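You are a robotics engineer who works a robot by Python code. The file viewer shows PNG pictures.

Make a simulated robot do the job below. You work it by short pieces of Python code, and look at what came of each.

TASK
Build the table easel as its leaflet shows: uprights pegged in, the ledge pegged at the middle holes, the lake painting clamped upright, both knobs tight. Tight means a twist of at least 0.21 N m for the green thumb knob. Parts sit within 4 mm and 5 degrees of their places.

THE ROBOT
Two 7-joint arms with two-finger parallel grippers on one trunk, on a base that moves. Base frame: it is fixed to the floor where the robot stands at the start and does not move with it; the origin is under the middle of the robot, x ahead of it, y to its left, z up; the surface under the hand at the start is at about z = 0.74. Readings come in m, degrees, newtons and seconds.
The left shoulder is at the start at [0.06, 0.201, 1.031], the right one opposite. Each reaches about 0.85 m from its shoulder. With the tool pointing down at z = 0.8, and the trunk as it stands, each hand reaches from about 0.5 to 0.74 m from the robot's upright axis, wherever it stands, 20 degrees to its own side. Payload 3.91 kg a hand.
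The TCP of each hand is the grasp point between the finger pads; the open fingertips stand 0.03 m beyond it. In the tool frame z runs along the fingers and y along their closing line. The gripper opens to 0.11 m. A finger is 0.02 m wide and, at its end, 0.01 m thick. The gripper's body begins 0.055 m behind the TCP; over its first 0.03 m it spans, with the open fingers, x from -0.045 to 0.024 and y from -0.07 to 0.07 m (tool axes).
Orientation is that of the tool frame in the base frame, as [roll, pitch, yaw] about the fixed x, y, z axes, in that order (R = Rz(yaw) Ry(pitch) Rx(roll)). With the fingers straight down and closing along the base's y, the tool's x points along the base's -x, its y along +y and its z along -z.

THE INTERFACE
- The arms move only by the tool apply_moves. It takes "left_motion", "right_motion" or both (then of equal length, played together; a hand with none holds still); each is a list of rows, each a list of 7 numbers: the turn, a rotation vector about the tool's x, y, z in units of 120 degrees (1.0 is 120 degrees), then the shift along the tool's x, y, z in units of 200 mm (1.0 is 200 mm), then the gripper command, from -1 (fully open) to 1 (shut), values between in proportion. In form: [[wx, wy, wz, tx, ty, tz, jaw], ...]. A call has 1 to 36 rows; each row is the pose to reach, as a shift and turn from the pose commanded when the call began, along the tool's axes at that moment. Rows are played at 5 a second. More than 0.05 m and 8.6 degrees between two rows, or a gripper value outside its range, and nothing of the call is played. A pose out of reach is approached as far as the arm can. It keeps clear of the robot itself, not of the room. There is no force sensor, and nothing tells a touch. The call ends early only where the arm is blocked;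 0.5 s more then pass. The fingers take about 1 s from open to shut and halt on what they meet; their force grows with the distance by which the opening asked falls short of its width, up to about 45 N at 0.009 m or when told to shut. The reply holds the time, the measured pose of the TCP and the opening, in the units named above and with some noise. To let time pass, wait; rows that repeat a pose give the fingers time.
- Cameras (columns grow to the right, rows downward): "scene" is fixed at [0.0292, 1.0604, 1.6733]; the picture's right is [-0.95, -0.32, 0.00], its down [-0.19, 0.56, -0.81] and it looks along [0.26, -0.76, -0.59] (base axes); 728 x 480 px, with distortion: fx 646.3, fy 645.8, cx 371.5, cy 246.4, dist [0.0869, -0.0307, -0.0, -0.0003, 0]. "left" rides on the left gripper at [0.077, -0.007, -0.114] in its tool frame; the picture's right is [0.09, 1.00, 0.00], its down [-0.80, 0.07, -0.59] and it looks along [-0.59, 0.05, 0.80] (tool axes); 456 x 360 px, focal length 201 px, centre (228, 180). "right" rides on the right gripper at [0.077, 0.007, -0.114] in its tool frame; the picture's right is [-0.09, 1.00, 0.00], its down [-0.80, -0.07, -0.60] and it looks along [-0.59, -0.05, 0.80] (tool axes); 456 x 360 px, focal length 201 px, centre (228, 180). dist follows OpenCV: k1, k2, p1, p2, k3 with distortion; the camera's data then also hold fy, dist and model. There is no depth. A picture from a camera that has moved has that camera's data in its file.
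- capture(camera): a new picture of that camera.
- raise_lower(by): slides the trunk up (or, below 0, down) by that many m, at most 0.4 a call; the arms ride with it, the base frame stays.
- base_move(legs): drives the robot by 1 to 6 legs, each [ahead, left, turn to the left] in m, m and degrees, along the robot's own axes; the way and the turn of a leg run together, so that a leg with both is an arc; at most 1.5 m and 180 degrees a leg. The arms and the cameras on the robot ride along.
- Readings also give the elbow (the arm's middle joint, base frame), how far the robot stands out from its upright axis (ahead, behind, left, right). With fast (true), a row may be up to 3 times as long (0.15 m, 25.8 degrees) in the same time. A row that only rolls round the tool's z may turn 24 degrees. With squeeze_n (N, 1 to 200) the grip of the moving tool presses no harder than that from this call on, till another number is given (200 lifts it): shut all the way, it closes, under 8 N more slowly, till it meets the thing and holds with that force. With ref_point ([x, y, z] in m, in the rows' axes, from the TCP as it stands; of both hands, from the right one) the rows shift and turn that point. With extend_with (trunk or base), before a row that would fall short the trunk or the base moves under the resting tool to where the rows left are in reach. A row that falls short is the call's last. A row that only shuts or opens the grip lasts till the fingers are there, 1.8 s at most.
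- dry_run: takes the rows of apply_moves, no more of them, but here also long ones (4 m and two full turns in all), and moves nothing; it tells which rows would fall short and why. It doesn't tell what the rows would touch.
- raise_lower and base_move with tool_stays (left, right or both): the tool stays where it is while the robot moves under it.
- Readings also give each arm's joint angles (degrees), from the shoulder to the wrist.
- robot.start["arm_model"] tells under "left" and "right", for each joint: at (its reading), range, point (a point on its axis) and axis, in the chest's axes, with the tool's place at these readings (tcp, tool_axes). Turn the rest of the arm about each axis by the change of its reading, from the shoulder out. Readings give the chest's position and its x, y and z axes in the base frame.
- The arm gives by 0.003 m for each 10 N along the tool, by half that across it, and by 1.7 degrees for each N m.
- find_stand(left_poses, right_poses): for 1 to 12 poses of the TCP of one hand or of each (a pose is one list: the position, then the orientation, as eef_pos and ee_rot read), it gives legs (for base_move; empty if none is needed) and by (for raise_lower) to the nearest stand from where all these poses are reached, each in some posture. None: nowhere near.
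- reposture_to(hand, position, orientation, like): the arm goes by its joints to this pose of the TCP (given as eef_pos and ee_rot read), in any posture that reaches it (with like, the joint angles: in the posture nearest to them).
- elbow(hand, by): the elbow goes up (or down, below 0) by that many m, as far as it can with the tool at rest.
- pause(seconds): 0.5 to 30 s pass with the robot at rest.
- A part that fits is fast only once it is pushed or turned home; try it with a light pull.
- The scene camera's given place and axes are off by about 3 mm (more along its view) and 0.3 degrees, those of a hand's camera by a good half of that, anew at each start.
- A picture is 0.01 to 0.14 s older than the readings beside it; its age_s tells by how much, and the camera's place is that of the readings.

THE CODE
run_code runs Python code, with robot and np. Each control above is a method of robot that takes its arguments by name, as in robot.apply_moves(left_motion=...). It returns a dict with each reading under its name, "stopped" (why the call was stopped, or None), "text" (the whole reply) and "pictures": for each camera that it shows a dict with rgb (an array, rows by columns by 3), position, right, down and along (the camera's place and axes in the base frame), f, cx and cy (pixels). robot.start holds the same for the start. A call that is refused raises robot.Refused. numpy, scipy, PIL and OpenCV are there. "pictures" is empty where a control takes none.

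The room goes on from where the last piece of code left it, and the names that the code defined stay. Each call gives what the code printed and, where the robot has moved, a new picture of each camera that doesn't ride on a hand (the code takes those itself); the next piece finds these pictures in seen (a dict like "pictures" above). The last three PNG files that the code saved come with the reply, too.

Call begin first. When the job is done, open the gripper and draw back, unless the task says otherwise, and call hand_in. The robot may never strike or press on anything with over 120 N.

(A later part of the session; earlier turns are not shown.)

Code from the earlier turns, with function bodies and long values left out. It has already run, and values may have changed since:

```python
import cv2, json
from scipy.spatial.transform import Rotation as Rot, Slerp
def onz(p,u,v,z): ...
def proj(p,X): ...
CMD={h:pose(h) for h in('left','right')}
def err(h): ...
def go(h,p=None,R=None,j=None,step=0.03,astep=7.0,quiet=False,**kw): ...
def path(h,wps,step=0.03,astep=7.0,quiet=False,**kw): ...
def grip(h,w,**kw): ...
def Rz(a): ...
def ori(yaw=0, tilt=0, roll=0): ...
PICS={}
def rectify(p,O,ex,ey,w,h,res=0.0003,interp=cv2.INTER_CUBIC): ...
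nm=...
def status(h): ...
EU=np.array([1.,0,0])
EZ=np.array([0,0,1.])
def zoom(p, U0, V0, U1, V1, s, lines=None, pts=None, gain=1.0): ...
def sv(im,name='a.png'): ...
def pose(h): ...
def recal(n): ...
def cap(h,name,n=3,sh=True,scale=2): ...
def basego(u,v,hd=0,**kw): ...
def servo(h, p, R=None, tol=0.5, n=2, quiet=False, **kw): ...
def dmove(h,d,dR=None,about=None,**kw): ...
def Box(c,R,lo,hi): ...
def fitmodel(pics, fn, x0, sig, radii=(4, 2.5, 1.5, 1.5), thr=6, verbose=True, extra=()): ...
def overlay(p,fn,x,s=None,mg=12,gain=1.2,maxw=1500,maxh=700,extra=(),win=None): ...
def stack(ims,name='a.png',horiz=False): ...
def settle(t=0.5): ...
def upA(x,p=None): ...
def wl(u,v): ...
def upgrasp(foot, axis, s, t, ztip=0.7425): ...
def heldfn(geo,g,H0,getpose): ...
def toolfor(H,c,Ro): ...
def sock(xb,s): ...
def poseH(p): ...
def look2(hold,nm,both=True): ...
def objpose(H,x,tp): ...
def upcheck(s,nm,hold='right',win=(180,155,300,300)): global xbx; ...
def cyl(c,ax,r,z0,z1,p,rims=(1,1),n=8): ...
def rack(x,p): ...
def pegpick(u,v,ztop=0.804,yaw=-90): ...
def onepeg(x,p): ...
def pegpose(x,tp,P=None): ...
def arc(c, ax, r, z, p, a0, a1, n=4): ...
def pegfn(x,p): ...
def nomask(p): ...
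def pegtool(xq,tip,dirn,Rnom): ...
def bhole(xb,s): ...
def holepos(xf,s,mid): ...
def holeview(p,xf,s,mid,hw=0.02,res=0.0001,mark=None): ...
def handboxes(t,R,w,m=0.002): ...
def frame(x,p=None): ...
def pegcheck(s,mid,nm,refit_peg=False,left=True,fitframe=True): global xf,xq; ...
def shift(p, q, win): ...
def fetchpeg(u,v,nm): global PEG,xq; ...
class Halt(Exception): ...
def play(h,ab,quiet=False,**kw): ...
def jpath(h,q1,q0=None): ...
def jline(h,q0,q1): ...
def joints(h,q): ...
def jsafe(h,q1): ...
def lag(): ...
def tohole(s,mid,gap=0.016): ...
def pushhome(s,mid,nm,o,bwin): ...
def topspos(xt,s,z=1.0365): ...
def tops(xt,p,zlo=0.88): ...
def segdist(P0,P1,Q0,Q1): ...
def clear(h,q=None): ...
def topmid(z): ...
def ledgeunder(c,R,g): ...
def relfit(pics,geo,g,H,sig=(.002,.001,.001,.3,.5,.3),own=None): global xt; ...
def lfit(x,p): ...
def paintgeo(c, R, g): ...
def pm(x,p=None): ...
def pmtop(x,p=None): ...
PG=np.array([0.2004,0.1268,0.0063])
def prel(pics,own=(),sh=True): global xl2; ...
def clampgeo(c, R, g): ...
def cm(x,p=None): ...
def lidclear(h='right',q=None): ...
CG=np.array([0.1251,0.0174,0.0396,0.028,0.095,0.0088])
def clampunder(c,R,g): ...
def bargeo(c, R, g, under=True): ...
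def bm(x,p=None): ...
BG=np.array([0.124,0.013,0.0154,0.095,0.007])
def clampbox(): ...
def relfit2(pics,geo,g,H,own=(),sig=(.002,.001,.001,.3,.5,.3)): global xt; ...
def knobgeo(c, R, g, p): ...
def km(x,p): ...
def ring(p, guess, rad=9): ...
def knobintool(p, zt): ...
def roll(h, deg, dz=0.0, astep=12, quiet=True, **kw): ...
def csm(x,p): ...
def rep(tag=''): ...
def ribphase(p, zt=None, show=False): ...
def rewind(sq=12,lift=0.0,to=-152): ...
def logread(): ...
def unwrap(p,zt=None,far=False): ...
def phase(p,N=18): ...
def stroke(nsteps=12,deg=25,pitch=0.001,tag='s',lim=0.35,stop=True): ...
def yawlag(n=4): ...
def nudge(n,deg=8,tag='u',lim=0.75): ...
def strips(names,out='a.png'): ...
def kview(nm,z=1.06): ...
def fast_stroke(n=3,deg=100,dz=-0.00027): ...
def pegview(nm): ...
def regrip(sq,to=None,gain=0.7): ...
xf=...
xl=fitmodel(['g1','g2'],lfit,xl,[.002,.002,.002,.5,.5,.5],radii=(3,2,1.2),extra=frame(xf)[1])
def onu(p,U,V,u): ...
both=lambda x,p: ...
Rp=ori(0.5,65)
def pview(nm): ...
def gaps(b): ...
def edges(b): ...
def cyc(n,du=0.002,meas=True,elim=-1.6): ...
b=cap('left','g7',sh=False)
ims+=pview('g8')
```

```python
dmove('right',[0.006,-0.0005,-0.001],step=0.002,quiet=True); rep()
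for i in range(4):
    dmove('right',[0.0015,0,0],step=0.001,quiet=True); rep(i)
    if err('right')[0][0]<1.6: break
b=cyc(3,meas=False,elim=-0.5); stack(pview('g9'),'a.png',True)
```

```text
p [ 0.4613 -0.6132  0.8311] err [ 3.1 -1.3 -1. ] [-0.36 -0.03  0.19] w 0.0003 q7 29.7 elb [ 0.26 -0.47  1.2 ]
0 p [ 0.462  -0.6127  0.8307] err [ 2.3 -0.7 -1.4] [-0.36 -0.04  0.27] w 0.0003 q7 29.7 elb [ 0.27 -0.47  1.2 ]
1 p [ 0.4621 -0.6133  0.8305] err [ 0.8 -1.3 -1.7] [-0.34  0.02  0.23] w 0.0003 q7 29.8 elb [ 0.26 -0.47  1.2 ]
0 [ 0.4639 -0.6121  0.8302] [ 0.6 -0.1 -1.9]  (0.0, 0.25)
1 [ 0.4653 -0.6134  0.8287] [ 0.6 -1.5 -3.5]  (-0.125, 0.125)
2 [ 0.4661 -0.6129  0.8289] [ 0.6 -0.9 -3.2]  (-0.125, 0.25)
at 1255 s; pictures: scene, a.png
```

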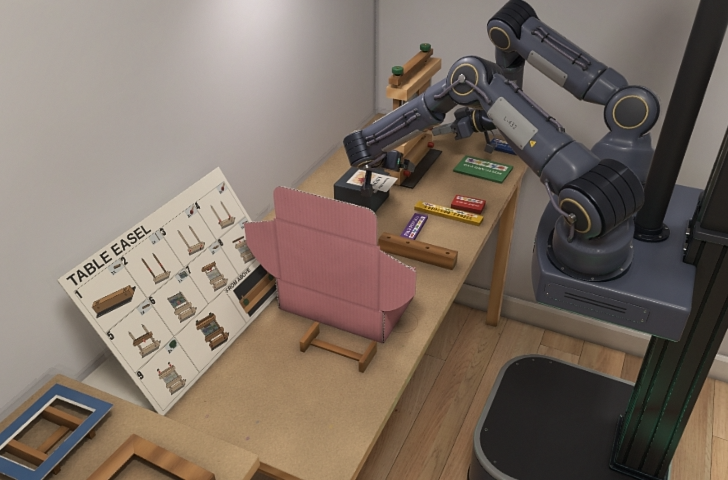

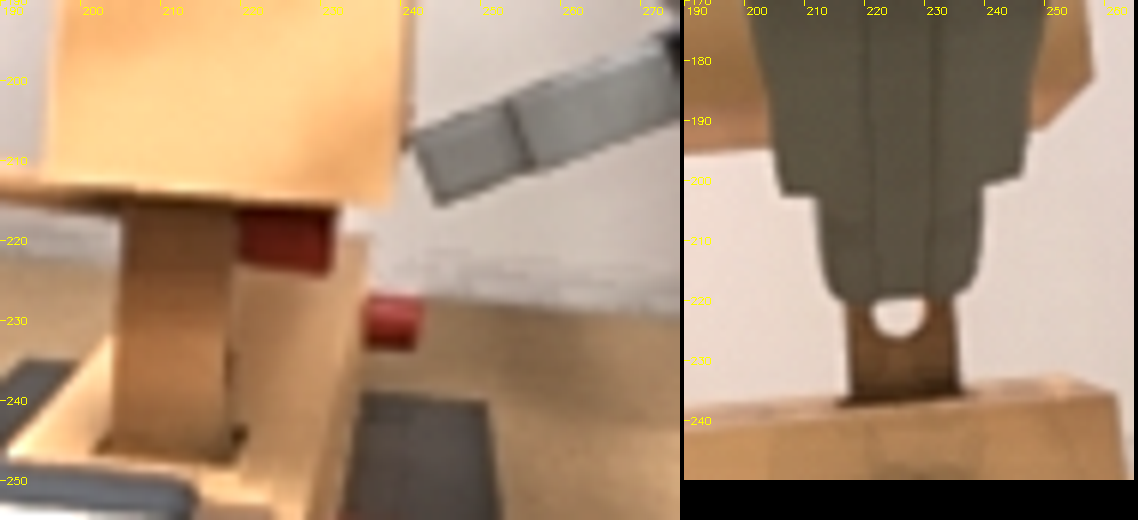

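```python
b=cyc(4,meas=False,elim=-0.5); stack(pview('g10'),'a.png',True)
```

```text
0 [ 0.4678 -0.6132  0.8303] [ 0.4 -1.2 -1.9]  (0.0, 0.25)
1 [ 0.4687 -0.6136  0.8294] [-0.1 -1.6 -2.7]  (-0.125, 0.125)
2 [ 0.4703 -0.6142  0.8314] [ 0.4 -2.3 -0.7]  (-0.125, 0.25)
3 [ 0.4714 -0.612   0.8319] [ 0.2 -0.  -0.2]  (0.0, 1.125)
at 1265 s; pictures: scene, a.png
```

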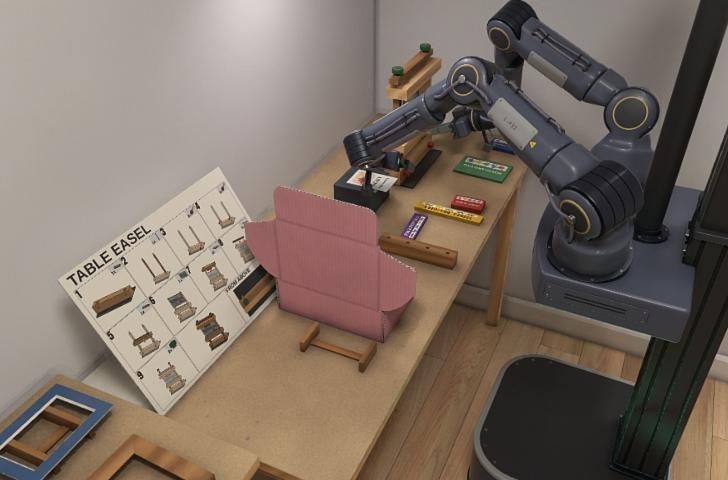

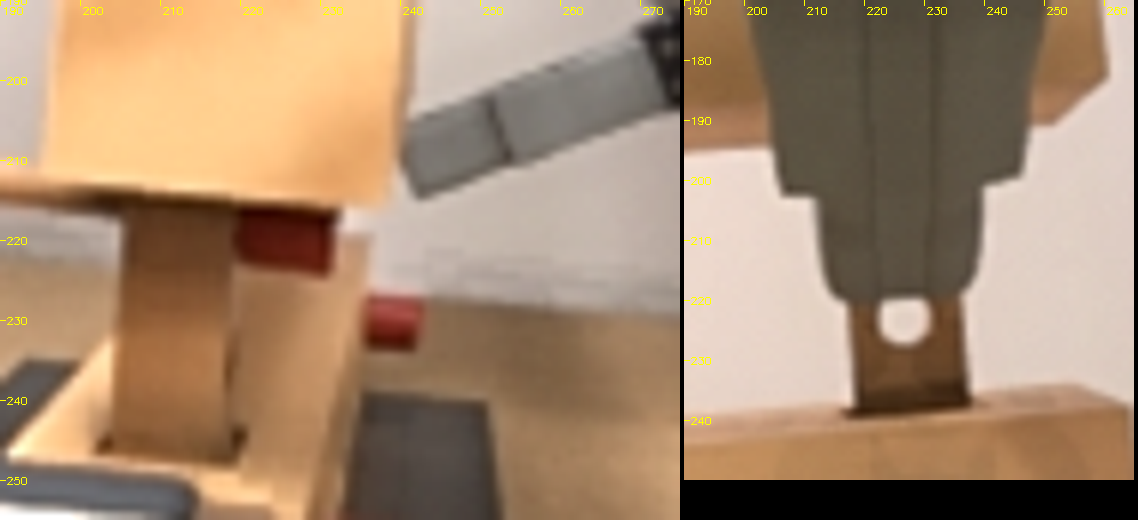

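```python
dmove('right',[0,0,-0.0007],quiet=True)
b=cyc(5,meas=False,elim=-0.5); stack(pview('g11'),'a.png',True)
```

```text
0 [ 0.4737 -0.6134  0.8306] [ 0.8 -1.4 -0.8]  (0.0, 0.875)
1 [ 0.4741 -0.6124  0.8294] [-0.3 -0.4 -2.1]  (0.125, 1.375)
2 [ 0.4749 -0.6127  0.8308] [-0.  -0.8 -0.6]  (0.0, 1.25)
3 [ 0.4746 -0.6134  0.8301] [-0.9 -1.4 -1.3]  (0.0, 1.375)
4 [ 0.4751 -0.6134  0.8299] [-0.4 -1.4 -1.5]  (0.0, 1.875)
at 1279 s; pictures: scene, a.png
```

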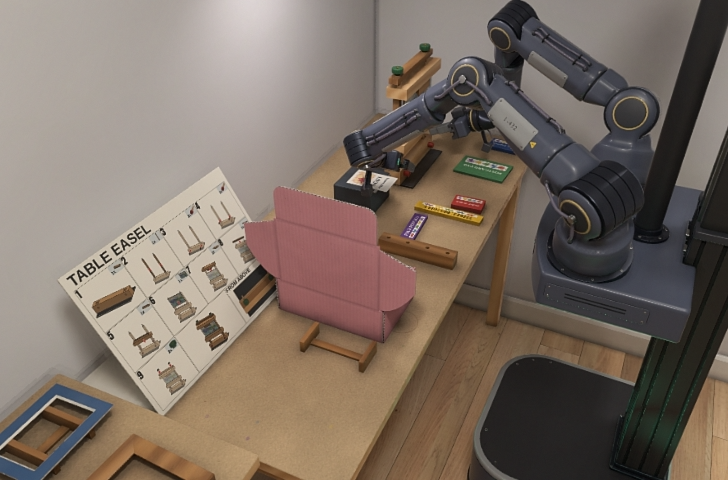

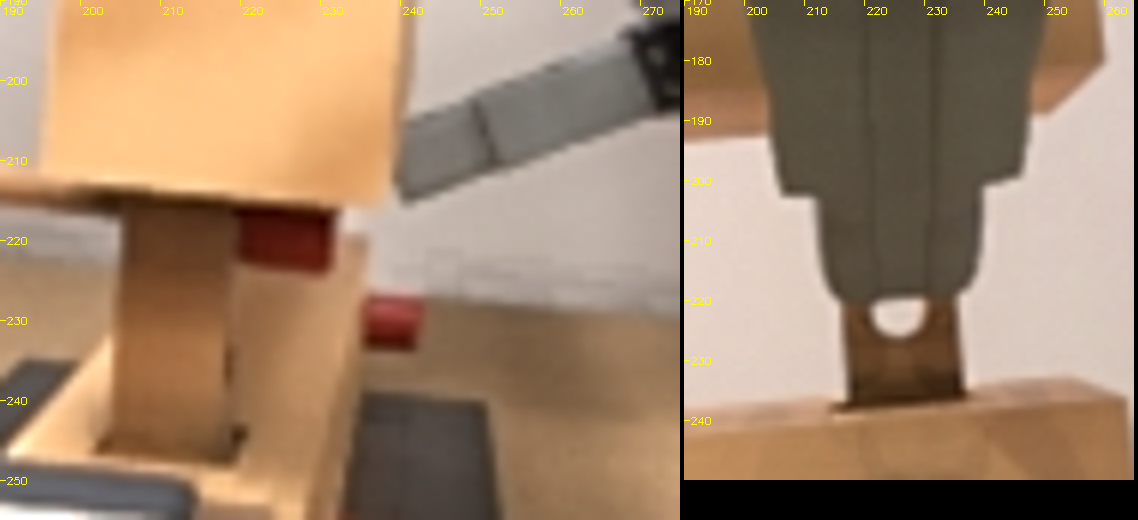

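```python
dmove('right',[-0.002,0,-0.0015],step=0.001,quiet=True); dmove('right',[-0.012,0,0],step=0.003,quiet=True); dmove('right',[-0.04,0,0.003],step=0.01)
grip('right',0.11,squeeze_n=200)
go('right',np.array([0.42,-0.56,0.838]),ori(25,65),step=0.02); settle(); cap('right','h1',sh=False)
go('right',np.array([0.42,-0.49,0.838]),ori(-20,65),step=0.02); settle(); cap('right','h2',sh=False)
cap('left','h3',sh=False)
stack([zoom('h1',60,150,400,320,4,gain=1.6),zoom('h2',60,150,400,320,4,gain=1.6)],'a.png'); sv(zoom('h3',180,180,270,260,9,gain=1.5),'b.png')
```

```text
right W [ 0.4235 -0.6121  0.8333] z [ 0.907  0.005 -0.422] y [-0.006  1.    -0.001] w 0.0003 err [ 1.9 -0.1  0.4] [-0.1 -0.2  0. ] q [3.8, 63.3, -50.2, 109.6, -34.7, -72.5, 27.3] elb [ 0.259 -0.474  1.201]
right W [ 0.4232 -0.6122  0.8333] z [ 0.905  0.006 -0.426] y [-0.005  1.     0.004] w 0.1099 err [ 1.6 -0.3  0.3] [ 0.2  0.  -0. ] q [3.9, 63.1, -50.1, 109.6, -35.0, -72.2, 27.6] elb [ 0.26  -0.473  1.199]
right W [ 0.4254 -0.5612  0.8381] z [ 0.823  0.384 -0.418] y [-0.424  0.906 -0.001] w 0.1099 err [ 5.4 -1.2  0.1] [ 0.1 -0.3  0.1] q [4.9, 64.4, -53.0, 103.4, -57.0, -82.1, 27.2] elb [ 0.263 -0.48   1.193]
right W [ 0.4215 -0.4901  0.8371] z [ 0.853 -0.31  -0.42 ] y [0.342 0.94  0.001] w 0.1099 err [ 1.5 -0.1 -0.9] [-0.  -0.2 -0. ] q [-19.5, 66.2, -36.9, 121.5, 15.2, -62.7, 14.7] elb [ 0.25  -0.352  1.227]
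at 1289 s; pictures: scene, a.png, b.png
```

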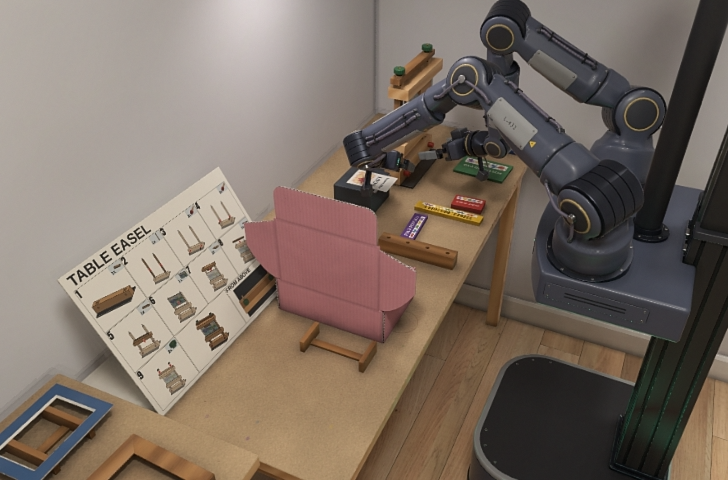

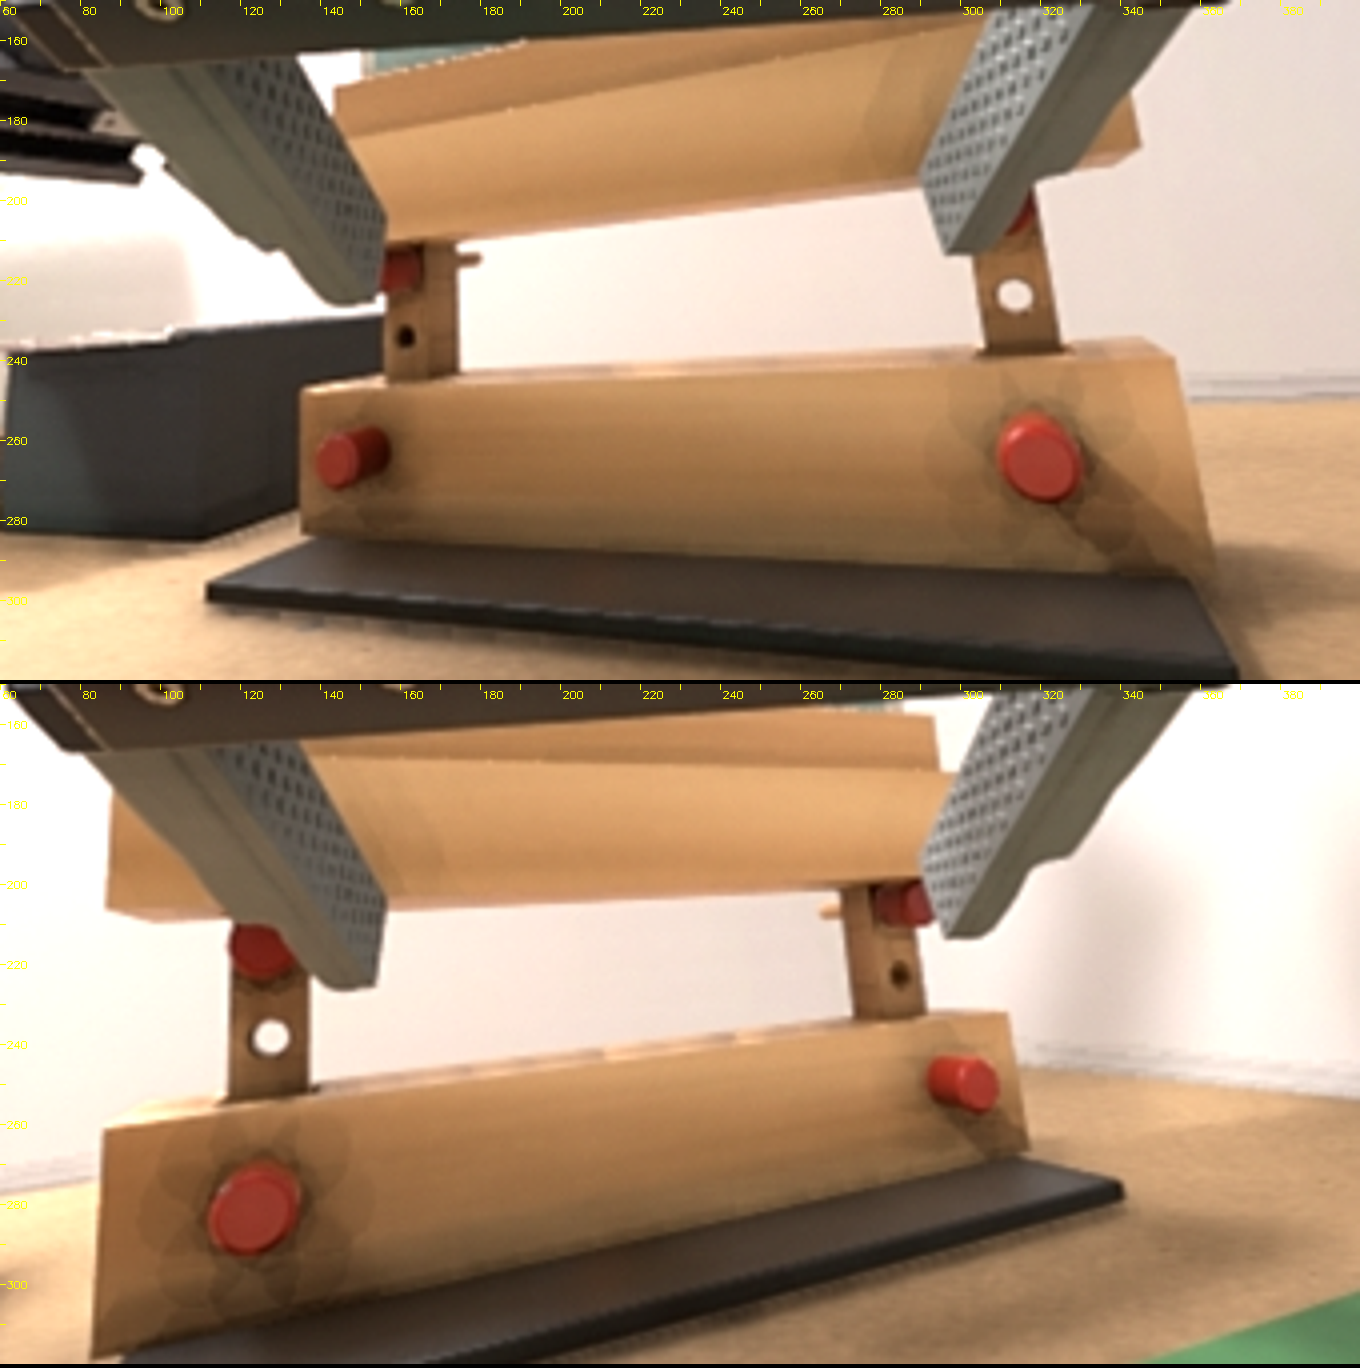

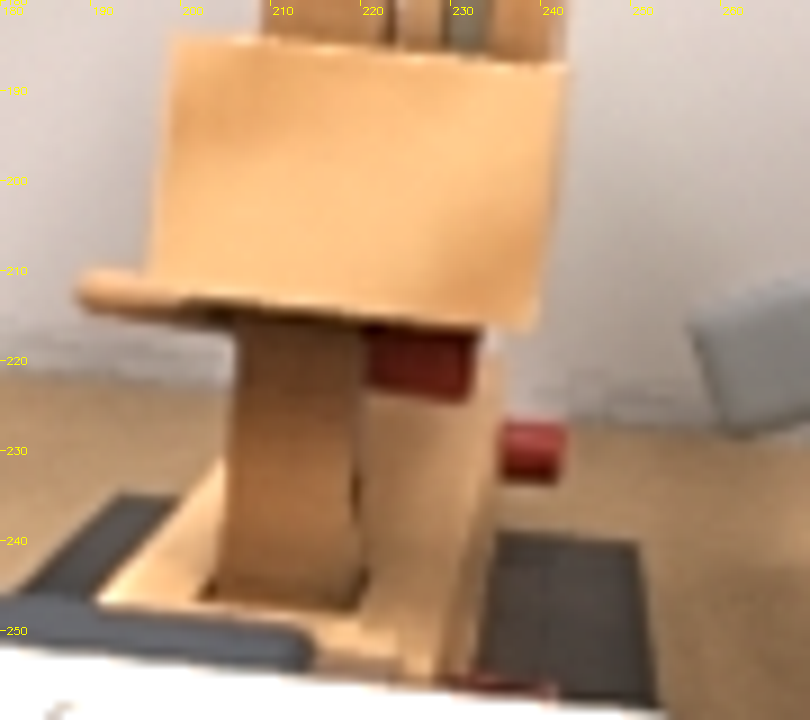

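```python
path('left',[(np.array([0.49,-0.28,0.93]),ori(-85,55),None),(np.array([0.44,-0.18,1.05]),ori(-70,42),None),(np.array([0.36,0.02,1.17]),ori(-30,15),None)])
go('right',np.array([0.425,-0.50,0.84]),ori(-42,65),step=0.02); settle(); cap('right','h4',sh=False)
path('right',[(np.array([0.38,-0.50,0.87]),ori(-15,65),None),(np.array([0.37,-0.518,0.97]),ori(0,68),None)]); settle(); cap('right','h5')
go('right',np.array([0.37,-0.518,1.05]),ori(0,66)); settle(); cap('right','h6')
ims=[]
for n in('l14','h4'):
    p=PICS[n]; im=rectify(p,np.array([0.57,-0.613,0.85]),-EU,-EZ,0.095,0.10,0.0002); im=np.clip(im*1.5,0,255).astype(np.uint8)
    for uu in(0.5045,0.5206): x_=int((0.57-uu)/0.0002); cv2.line(im,(x_,0),(x_,40),(0,255,255),1); cv2.line(im,(x_,160),(x_,190),(0,255,255),1)
    ims.append(im)
stack(ims,'a.png',True)
```

```text
left W [0.3592 0.0218 1.1706] z [ 0.221 -0.129 -0.967] y [ 0.5    0.866 -0.001] w 0.1101 err [-0.8  1.8  0.6] [0.  0.2 0. ] q [-66.8, 46.9, -107.2, 88.5, 43.0, 85.8, -66.1] elb [ 0.056 -0.135  1.359]
right W [ 0.4283 -0.5015  0.8398] z [ 0.675 -0.606 -0.421] y [0.669 0.743 0.002] w 0.1099 err [ 3.3 -1.5 -0.2] [ 0.  -0.2 -0. ] q [-26.7, 68.5, -35.6, 113.5, 50.6, -50.9, 3.9] elb [ 0.243 -0.312  1.228]
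right W [ 0.3708 -0.5212  0.9689] z [ 0.927 -0.004 -0.375] y [ 0.004  1.    -0.001] w 0.1099 err [ 0.8 -3.2 -1.1] [-0.1  0.  -0.2] q [-19.8, 35.8, -56.2, 135.1, -33.4, -62.8, 17.8] elb [ 0.144 -0.435  1.343]
right W [ 0.372  -0.5209  1.0478] z [ 0.916  0.003 -0.401] y [-0.004  1.    -0.002] w 0.1099 err [ 2.  -2.9 -2.2] [-0.1 -0.3  0.3] q [-39.2, 12.5, -66.0, 132.8, -39.1, -34.8, 15.9] elb [ 0.016 -0.472  1.391]
at 1300 s; pictures: scene, h5.png, h6.png, a.png
```

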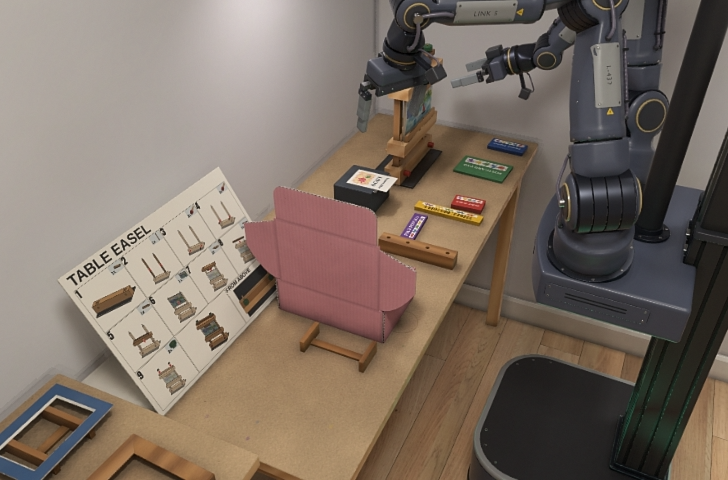

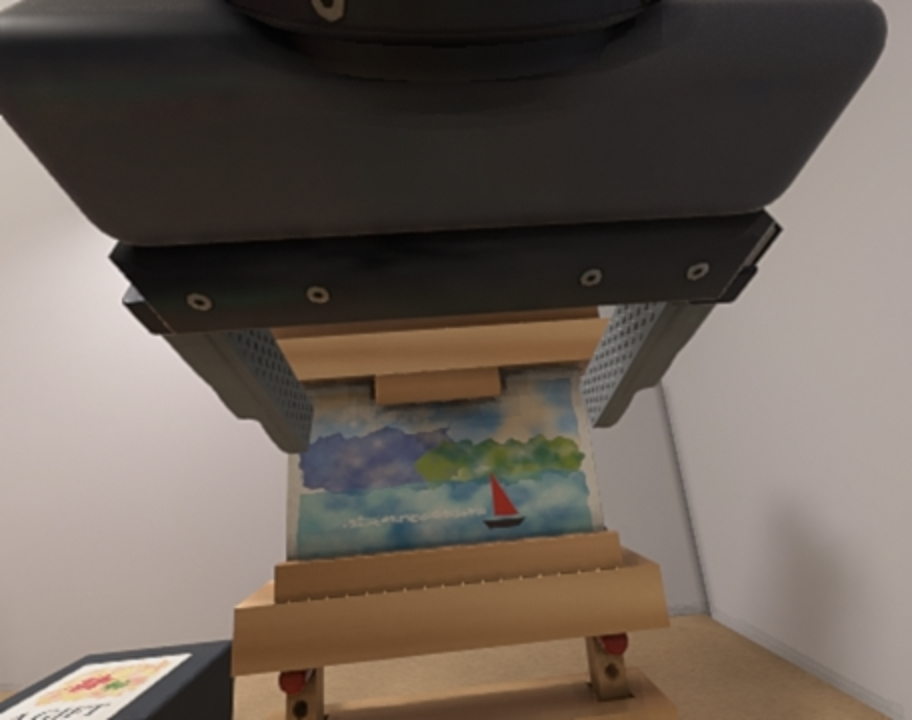

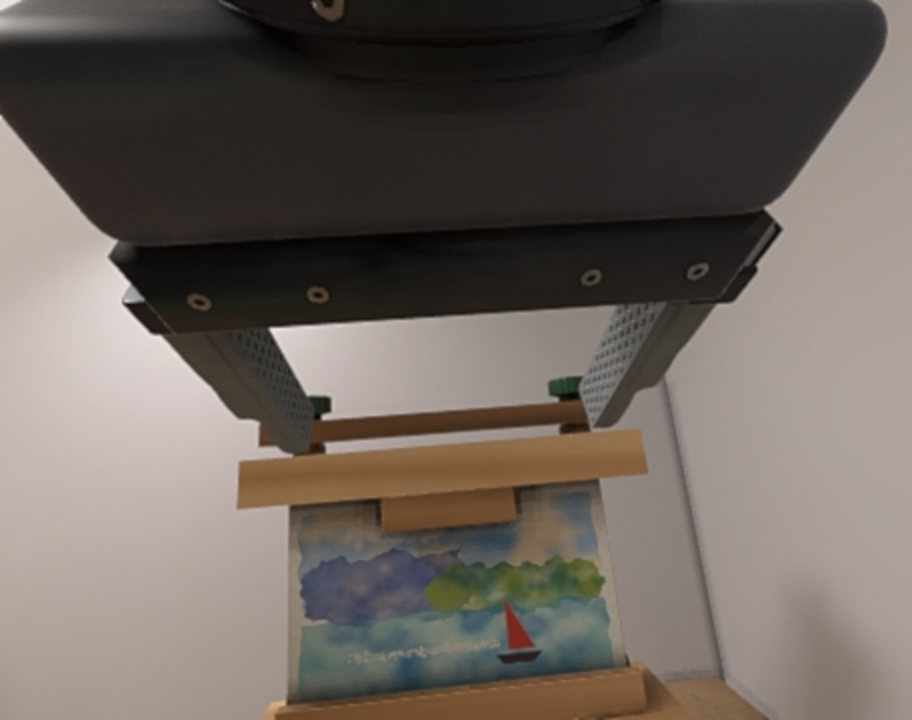

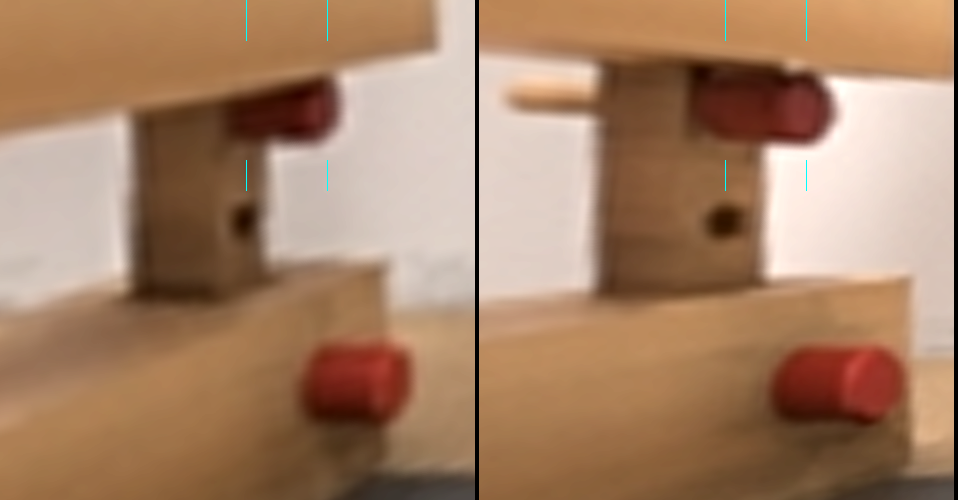

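```python
go('right',np.array([0.34,-0.56,1.06]),ori(15,50)); settle(); cap('right','h7',sh=False)
go('right',np.array([0.36,-0.45,1.06]),ori(-22,50)); settle(); cap('right','h8')
names=['h1','h2','h4','h5','h6','h7','h8']
def pose6(x,base=180): return np.array(x[:3]),Rot.from_rotvec(np.radians(x[3:6])).as_matrix()@Rz(base)
pf=lambda x,p:paintgeo(*pose6(x,0),PG)
def cf(x,p):
    c,R=pose6(x); E,B=clampgeo(c+R[:,2]*0.028,R,CG); return E,B+[Box(c,R,[0.002,-0.04,-0.02],[0.039,0.04,0])]
bf=lambda x,p:bargeo(*pose6(x),BG,False)
xP=np.array([0.508,-0.518,0.8705,0,0,0.5]); xC=np.array([0.527,-0.518,0.998,0,0,0.5]); xB=np.array([0.527,-0.518,1.035,0,0,0.5])
occ=lambda *a:sum([f(x,None)[1] for f,x in a],[])
xf=fitmodel(names,frame,xf,[.002,.002,.5,.001],radii=(3,2,1.2),extra=occ((lfit,xl),(pf,xP)))
xl=fitmodel(names,lfit,xl,[.002,.002,.002,.5,.5,.5],radii=(3,2,1.2),extra=occ((frame,xf),(pf,xP)))
xC=fitmodel(names[3:],cf,xC,[.003,.003,.002,.5,.5,.5],radii=(3,2,1.2),extra=occ((pf,xP),(bf,xB)))
xB=fitmodel(names[4:],bf,xB,[.003,.003,.002,.5,.5,.5],radii=(3,2,1.2),extra=occ((cf,xC)))
xP=fitmodel(names[3:],pf,xP,[.002,.003,.0005,.5,.7,.3],radii=(2,1.5,1.2),extra=occ((lfit,xl),(cf,xC)))
Rf=Rz(xf[2]); o=np.array([xf[0],xf[1],xf[3]]); print('frame',xf)
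for n,x,nom in(('ledge',xl,[0,0,0.8374]),('painting',xP,[-0.0197,0,0.871]),('clamp',xC,[0,0,0.998]),('bar',xB,[0,0,1.0355])):
    print(n,'mm',((Rf.T@(x[:3]-o)-nom)*1000).round(1),'deg',(x[3:]-[0,0,xf[2]]).round(1))
allf=lambda y,p:(sum([f(x,p)[0] for f,x in((lfit,xl),(pf,xP),(cf,xC),(bf,xB))],[]),occ((lfit,xl),(pf,xP),(cf,xC),(bf,xB),(frame,xf)))
stack([overlay(n,allf,None,maxw=900,maxh=900,gain=1.4) for n in('h6','h8')],'a.png',True)
```

```text
right W [ 0.3435 -0.5603  1.058 ] z [ 0.741  0.194 -0.642] y [-0.256  0.967 -0.004] w 0.1099 err [ 3.5 -0.3 -2. ] [-0.2 -0.1 -0.2] q [-31.4, -0.5, -62.3, 119.5, -127.6, -26.0, 83.5] elb [-0.044 -0.519  1.382]
right W [ 0.3628 -0.4493  1.0573] z [ 0.711 -0.287 -0.642] y [0.375 0.927 0.001] w 0.1099 err [ 2.8  0.7 -2.7] [ 0. -0. -0.] q [50.9, 19.2, 72.6, 128.2, -100.9, 57.6, 100.8] elb [ 0.025 -0.591  1.333]
fit n/med [(211, 0.35), (224, 0.36), (197, 0.45), (84, 0.31), (74, 0.26), (55, 0.22)]
fit n/med [(86, 0.34), (86, 0.4), (104, 0.33), (231, 0.35), (117, 0.23), (227, 0.31), (243, 0.3)]
fit n/med [(64, 0.28), (93, 0.32), (107, 0.18), (108, 0.13)]
fit n/med [(89, 0.2), (137, 0.41), (128, 0.37)]
fit n/med [(57, 0.49), (113, 0.22), (52, 0.18), (85, 0.32)]
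frame [ 0.529  -0.518   0.4648  0.0002]
ledge mm [-0.8 -0.6 -0.1] deg [ 0.  -0.8 -0. ]
painting mm [-0.8  0.5 -1.3] deg [-0.1 -0.2 -0.4]
clamp mm [-1.8 -0.2 -0.1] deg [-0.1  1.4 -0.5]
bar mm [ 1.5  2.1 -1.1] deg [-0.   1.9 -0.3]
at 1307 s; pictures: scene, h8.png, a.png
```

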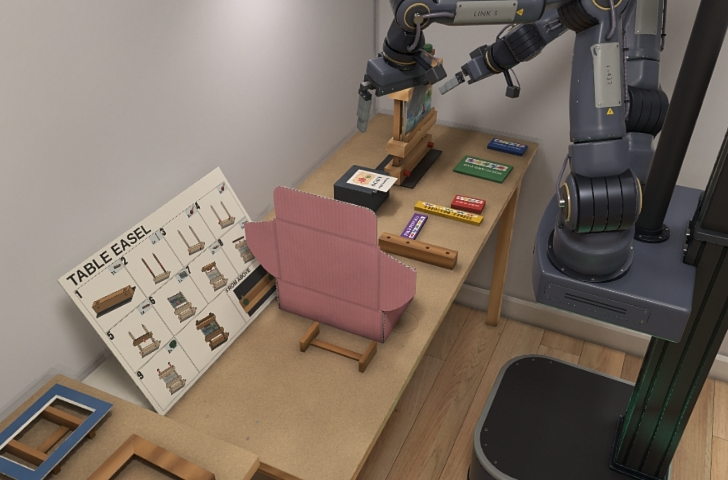

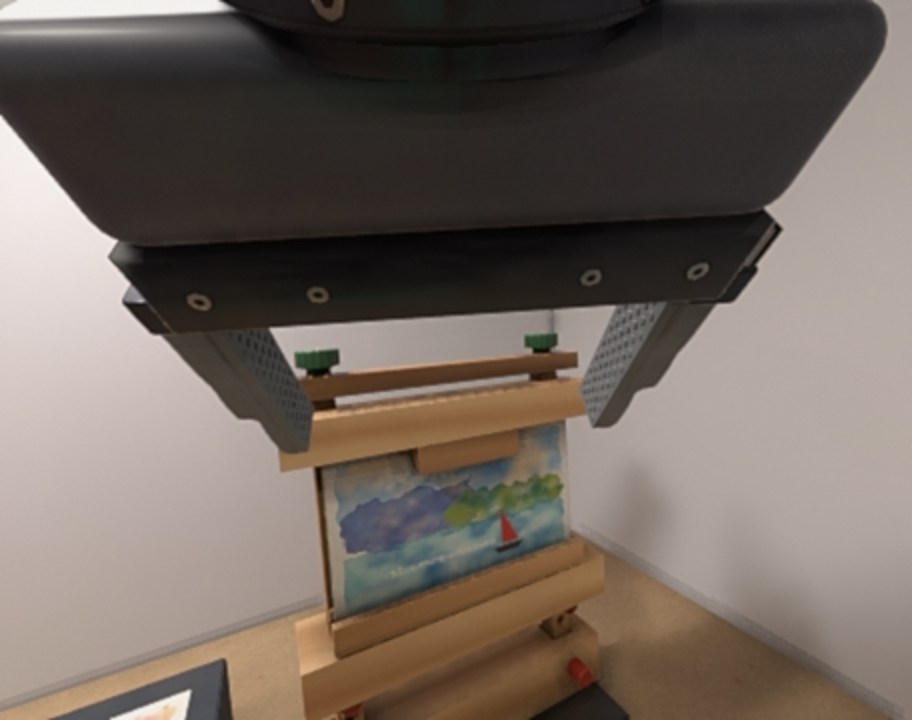

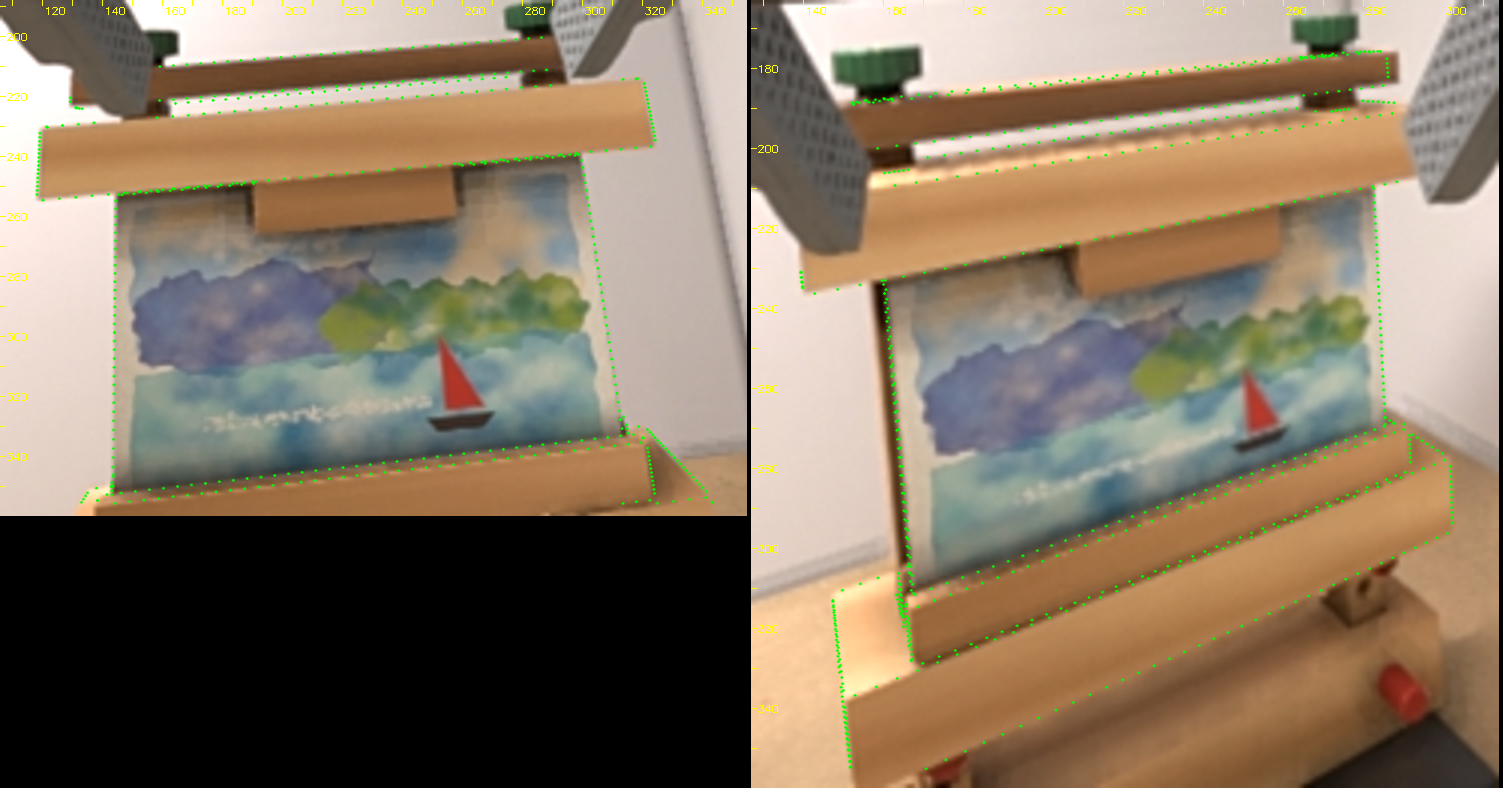

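```python
go('right',np.array([0.39,-0.47,1.14]),ori(-10,20)); go('right',np.array([0.49,-0.50,1.16]),ori(0,0)); settle(); cap('right','j1')
go('right',np.array([0.50,-0.47,1.19]),ori(-60,0)); settle(); cap('right','j2',sh=False)
go('right',np.array([0.51,-0.55,1.19]),ori(60,0)); settle(); cap('right','j3',sh=False)
nm=['j1','j2','j3']
xB=fitmodel(nm+['h8','h7'],bf,[0.527,-0.518,1.0355,0,0,0.5],[.003,.003,.002,.3,.3,.5],radii=(3,2,1.2),extra=occ((cf,xC))+[Box([0.526,-0.518+s*0.095,1.057],np.eye(3),[-.014,-.014,0],[.014,.014,.012]) for s in(1,-1)])
print('bar mm',((Rf.T@(xB[:3]-o)-[0,0,1.0355])*1000).round(1),'deg',(xB[3:]-[0,0,xf[2]]).round(1))
for s in(1,-1):
    obs=[]
    for n in nm:
        g=np.array([0.526,-0.518+s*0.095,1.069]); q=proj(PICS[n],[g])[0]
        if 5<q[0]<450 and 5<q[1]<195:
            P=onz(PICS[n],*ring(PICS[n],g,6),1.069); obs.append(((Rf.T@(P-o)-[0,s*0.095,0])[:2]*1000).round(1))
    print('knob',s,obs)
stack([overlay(n,bf,xB,maxw=600,maxh=700) for n in nm],'a.png',True)
```

```text
right W [ 0.3927 -0.4704  1.1399] z [ 0.336 -0.056 -0.94 ] y [0.168 0.986 0.001] w 0.1099 err [ 2.7 -0.4 -0.1] [0.1 0.1 0.3] q [50.4, 26.3, 79.4, 91.3, -56.1, 79.2, 40.8] elb [ 0.05  -0.615  1.31 ]
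right W [ 0.4948 -0.4998  1.16  ] z [-0.003  0.003 -1.   ] y [-0.     1.     0.003] w 0.1099 err [ 4.8  0.2 -0. ] [0.2 0.2 0. ] q [14.7, 49.4, 58.2, 34.6, -63.4, 112.3, 8.2] elb [ 0.207 -0.541  1.25 ]
right W [ 0.502  -0.4704  1.1898] z [-0.002 -0.001 -1.   ] y [ 0.866  0.501 -0.002] w 0.1099 err [ 2.  -0.4 -0.2] [-0.1  0.1  0. ] q [3.9, 50.7, 48.2, 22.9, -60.4, 116.0, 64.9] elb [ 0.218 -0.495  1.259]
!! deviation [-3.2744 22.52   -1.8662] [  0.2483  -0.4779 -36.6907]
clock: 1316.5
left_eef_pos: [0.3597, -0.0173, 1.1699]
left_ee_rot: [180.0, 15.0, 143.7]
left_grip_width: 0.1101
left_joint angles: [-66.8, 47.0, -107.4, 88.5, 43.1, 85.9, -66.3]
left_elbow: [0.046, -0.1408, 1.3603]
right_eef_pos: [0.4457, -0.5802, 1.1877]
right_ee_rot: [-179.9, 0.5, -162.9]
right_grip_width: 0.1099
right_joint angles: [-1.8, 52.2, -17.5, 10.6, -6.5, 114.6, -35.4]
right_elbow: [0.1731, -0.4874, 1.2628]
right hand out of reach, approached as far as the arm can: row 13 (row 13: joint 6 at its end (1 is at the shoulder); short by 0.004 m and 3.0 degrees)
right joints allow a turn about the tool's z of: [210.0, -130.0]
trunk travel left (down, up): [-0.508, 0.082]
robot x, y, heading: [-0.1252, -0.1891, -6.4]
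stands out: [0.655, 0.287, 0.308, 0.391]
chest position: [-0.1173, -0.1871, 1.064]
chest axes: [[0.9931, -0.1173, -0.0022], [0.1173, 0.9931, 0.0005], [0.0022, -0.0008, 1.0]]
right W [ 0.5067 -0.5275  1.1881] z [ 0.009  0.001 -1.   ] y [-0.396  0.918 -0.002] w 0.1099 err [0. 0. 0.] [0. 0. 0.] q [-1.8, 52.2, -17.5, 10.6, -6.5, 114.6, -35.4] elb [ 0.226 -0.465  1.263]
Traceback (most recent call last):
  File "code222", line 3, in <module>
    go('right',np.array([0.51,-0.55,1.19]),ori(60,0)); settle(); cap('right','j3',sh=False)
    ~~^^^^^^^^^^^^^^^^^^^^^^^^^^^^^^^^^^^^^^^^^^^^^^^
  File "code3", line 51, in go
    return play(h,mkrows(h,[(p,R,j)],step,astep),quiet,**kw)
  File "code74", line 11, in play
    print('!! deviation',e,a); print(r['text']); sync(h); status(h); raise Halt()
                                                                     ^^^^^^^^^^^^
Halt
at 1317 s; pictures: scene, j1.png
```

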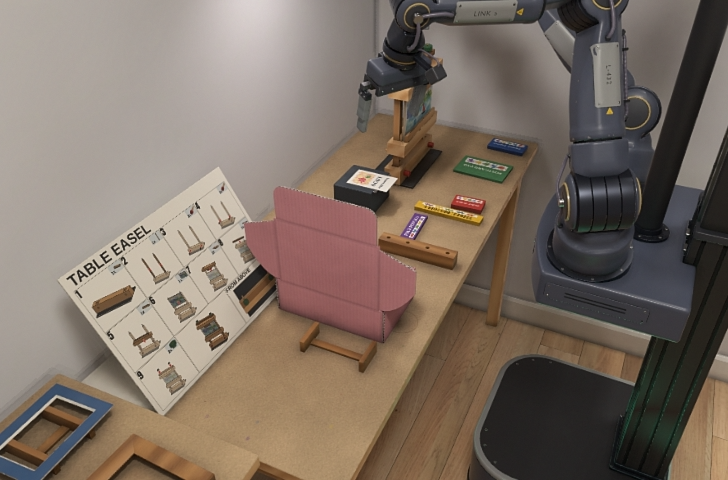

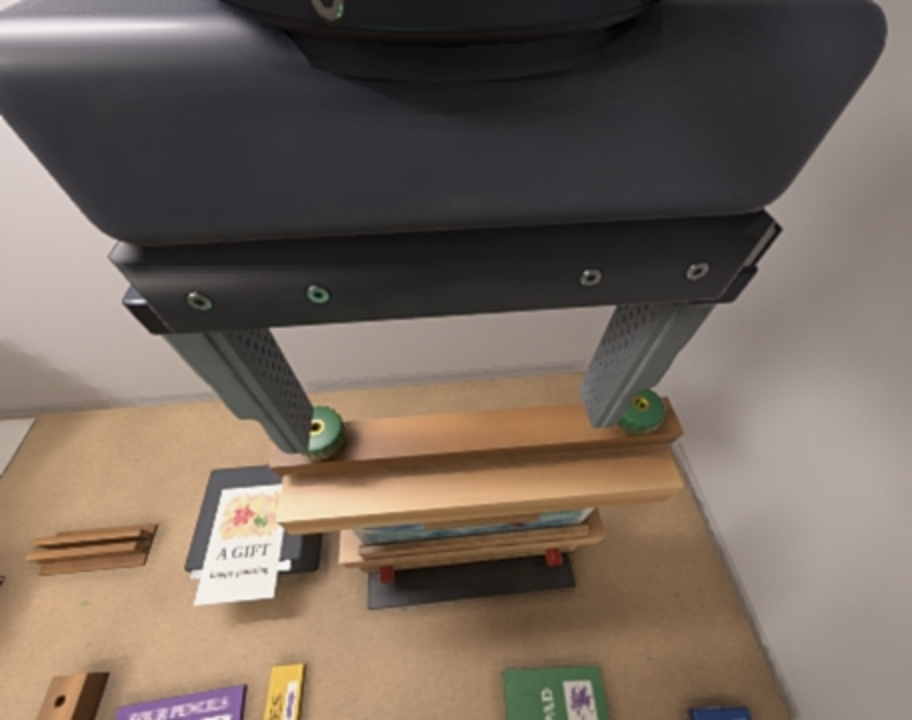

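```python
settle(); cap('right','j3',sh=False)
nm=['j1','j2','j3']
xB=fitmodel(nm+['h8','h7'],bf,[0.527,-0.518,1.0355,0,0,0.5],[.003,.003,.002,.3,.3,.5],radii=(3,2,1.2),extra=occ((cf,xC))+[Box([0.526,-0.518+s*0.095,1.057],np.eye(3),[-.014,-.014,0],[.014,.014,.012]) for s in(1,-1)])
print('bar mm',((Rf.T@(xB[:3]-o)-[0,0,1.0355])*1000).round(1),'deg',(xB[3:]-[0,0,xf[2]]).round(1))
for s in(1,-1):
    obs=[]
    for n in nm:
        g=np.array([0.526,-0.518+s*0.095,1.069]); q=proj(PICS[n],[g])[0]
        if 5<q[0]<450 and 5<q[1]<195:
            P=onz(PICS[n],*ring(PICS[n],g,6),1.069); obs.append(((Rf.T@(P-o)-[0,s*0.095,0])[:2]*1000).round(1))
    print('knob',s,obs)
stack([overlay(n,bf,xB,maxw=600,maxh=700) for n in nm],'a.png',True)
```

```text
fit n/med [(103, 0.51), (82, 0.54), (77, 0.3), (139, 0.41), (138, 0.44)]
bar mm [-1.7  0.2 -0.9] deg [-0.1  2.5 -0.7]
knob 1 [array([-1.7,  0.8]), array([ 1.5, -0.4]), array([-2. , -0.1])]
knob -1 [array([-1. , -0.4]), array([-2.6, -1.4])]
at 1317 s; pictures: scene, a.png
```

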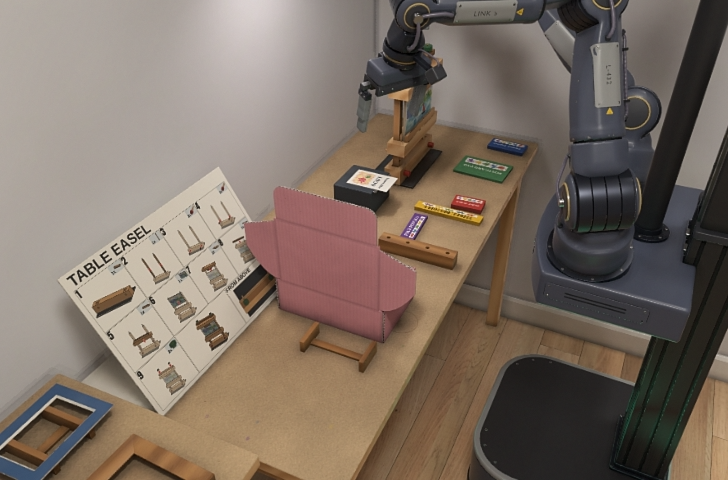

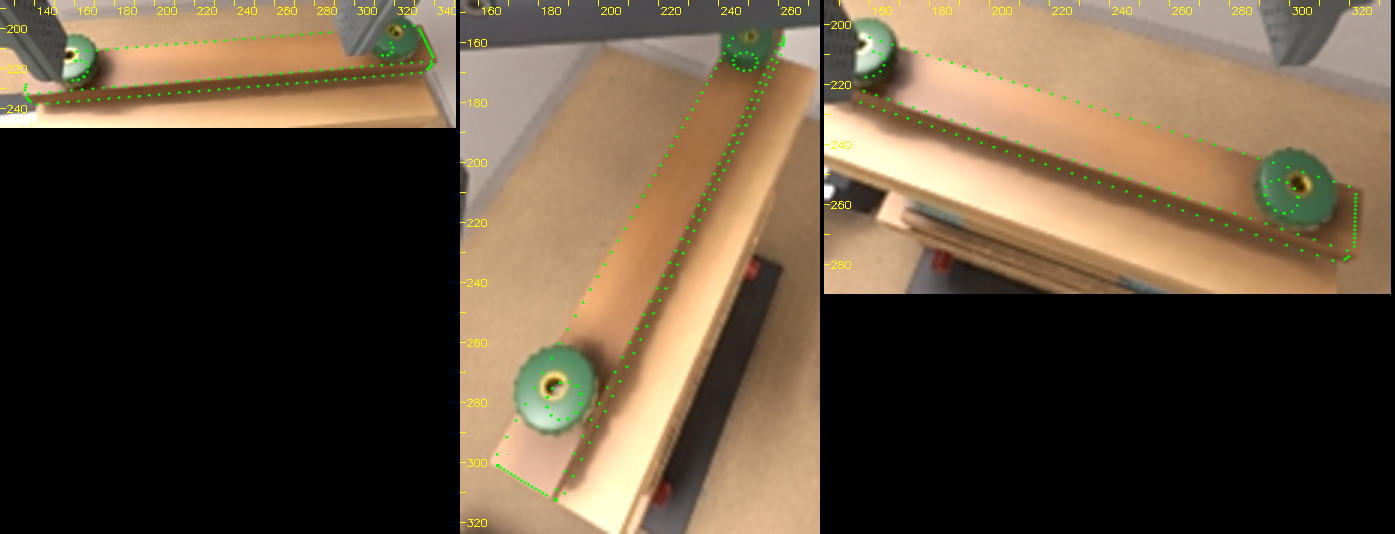

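```python
go('right',np.array([0.44,-0.50,1.17]),ori(15,10)); go('right',np.array([0.33,-0.43,1.15]),ori(0,10))
basego(-0.28,-0.18); status('left'); status('right'); settle(2)
sc=cap('scene','sc40',sh=False)
stack([robot.start['pictures']['scene']['rgb'],sc['rgb']],'a.png',True)
sv(zoom(sc,360,35,470,200,6,gain=1.2),'b.png')
go('right',CMD['right'][0]+[0.05,-0.08,-0.06],ori(0,35)); settle(); cap('right','fin')
```

```text
right W [ 0.4402 -0.4994  1.1699] z [ 0.164  0.038 -0.986] y [-0.258  0.966 -0.006] w 0.1099 err [ 0.2  0.6 -0.1] [-0.4  0.2 -0. ] q [-13.5, 24.2, -19.4, 64.0, -9.2, 82.2, -20.3] elb [ 0.092 -0.476  1.366]
right W [ 0.3305 -0.43    1.1488] z [ 0.176 -0.006 -0.984] y [-0.004  1.    -0.007] w 0.1099 err [ 0.5 -0.  -1.2] [-0.4 -0.2  0.2] q [-29.4, 6.2, -18.2, 94.8, -20.7, 73.8, 13.8] elb [-0.011 -0.498  1.386]
(new stand)
robot W [-0.2773 -0.1793] -0.5 chest z 1.0636 [-0.508, 0.082] [0.503, 0.287, 0.308, 0.367]
left W [0.181  0.0448 1.1705] z [ 0.222 -0.129 -0.967] y [0.501 0.865 0.   ] w 0.1101 err [0. 0. 0.] [0. 0. 0.] q [-66.6, 47.0, -107.2, 88.3, 43.1, 85.9, -66.2] elb [-0.119 -0.109  1.361]
right W [ 0.1512 -0.4078  1.1484] z [ 0.173 -0.005 -0.985] y [-0.     1.    -0.005] w 0.1099 err [0. 0. 0.] [0. 0. 0.] q [-29.3, 6.3, -18.3, 94.7, -20.5, 73.9, 13.7] elb [-0.188 -0.477  1.385]
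right W [ 0.2004 -0.4869  1.0902] z [ 0.573  0.006 -0.82 ] y [-0.003  1.     0.005] w 0.1099 err [-0.9  1.   1.8] [0.3 0.  0.2] q [-18.5, 2.7, -25.5, 109.9, -20.6, 31.5, 0.6] elb [-0.205 -0.492  1.383]
at 1326 s; pictures: scene, a.png, b.png, fin.png
```

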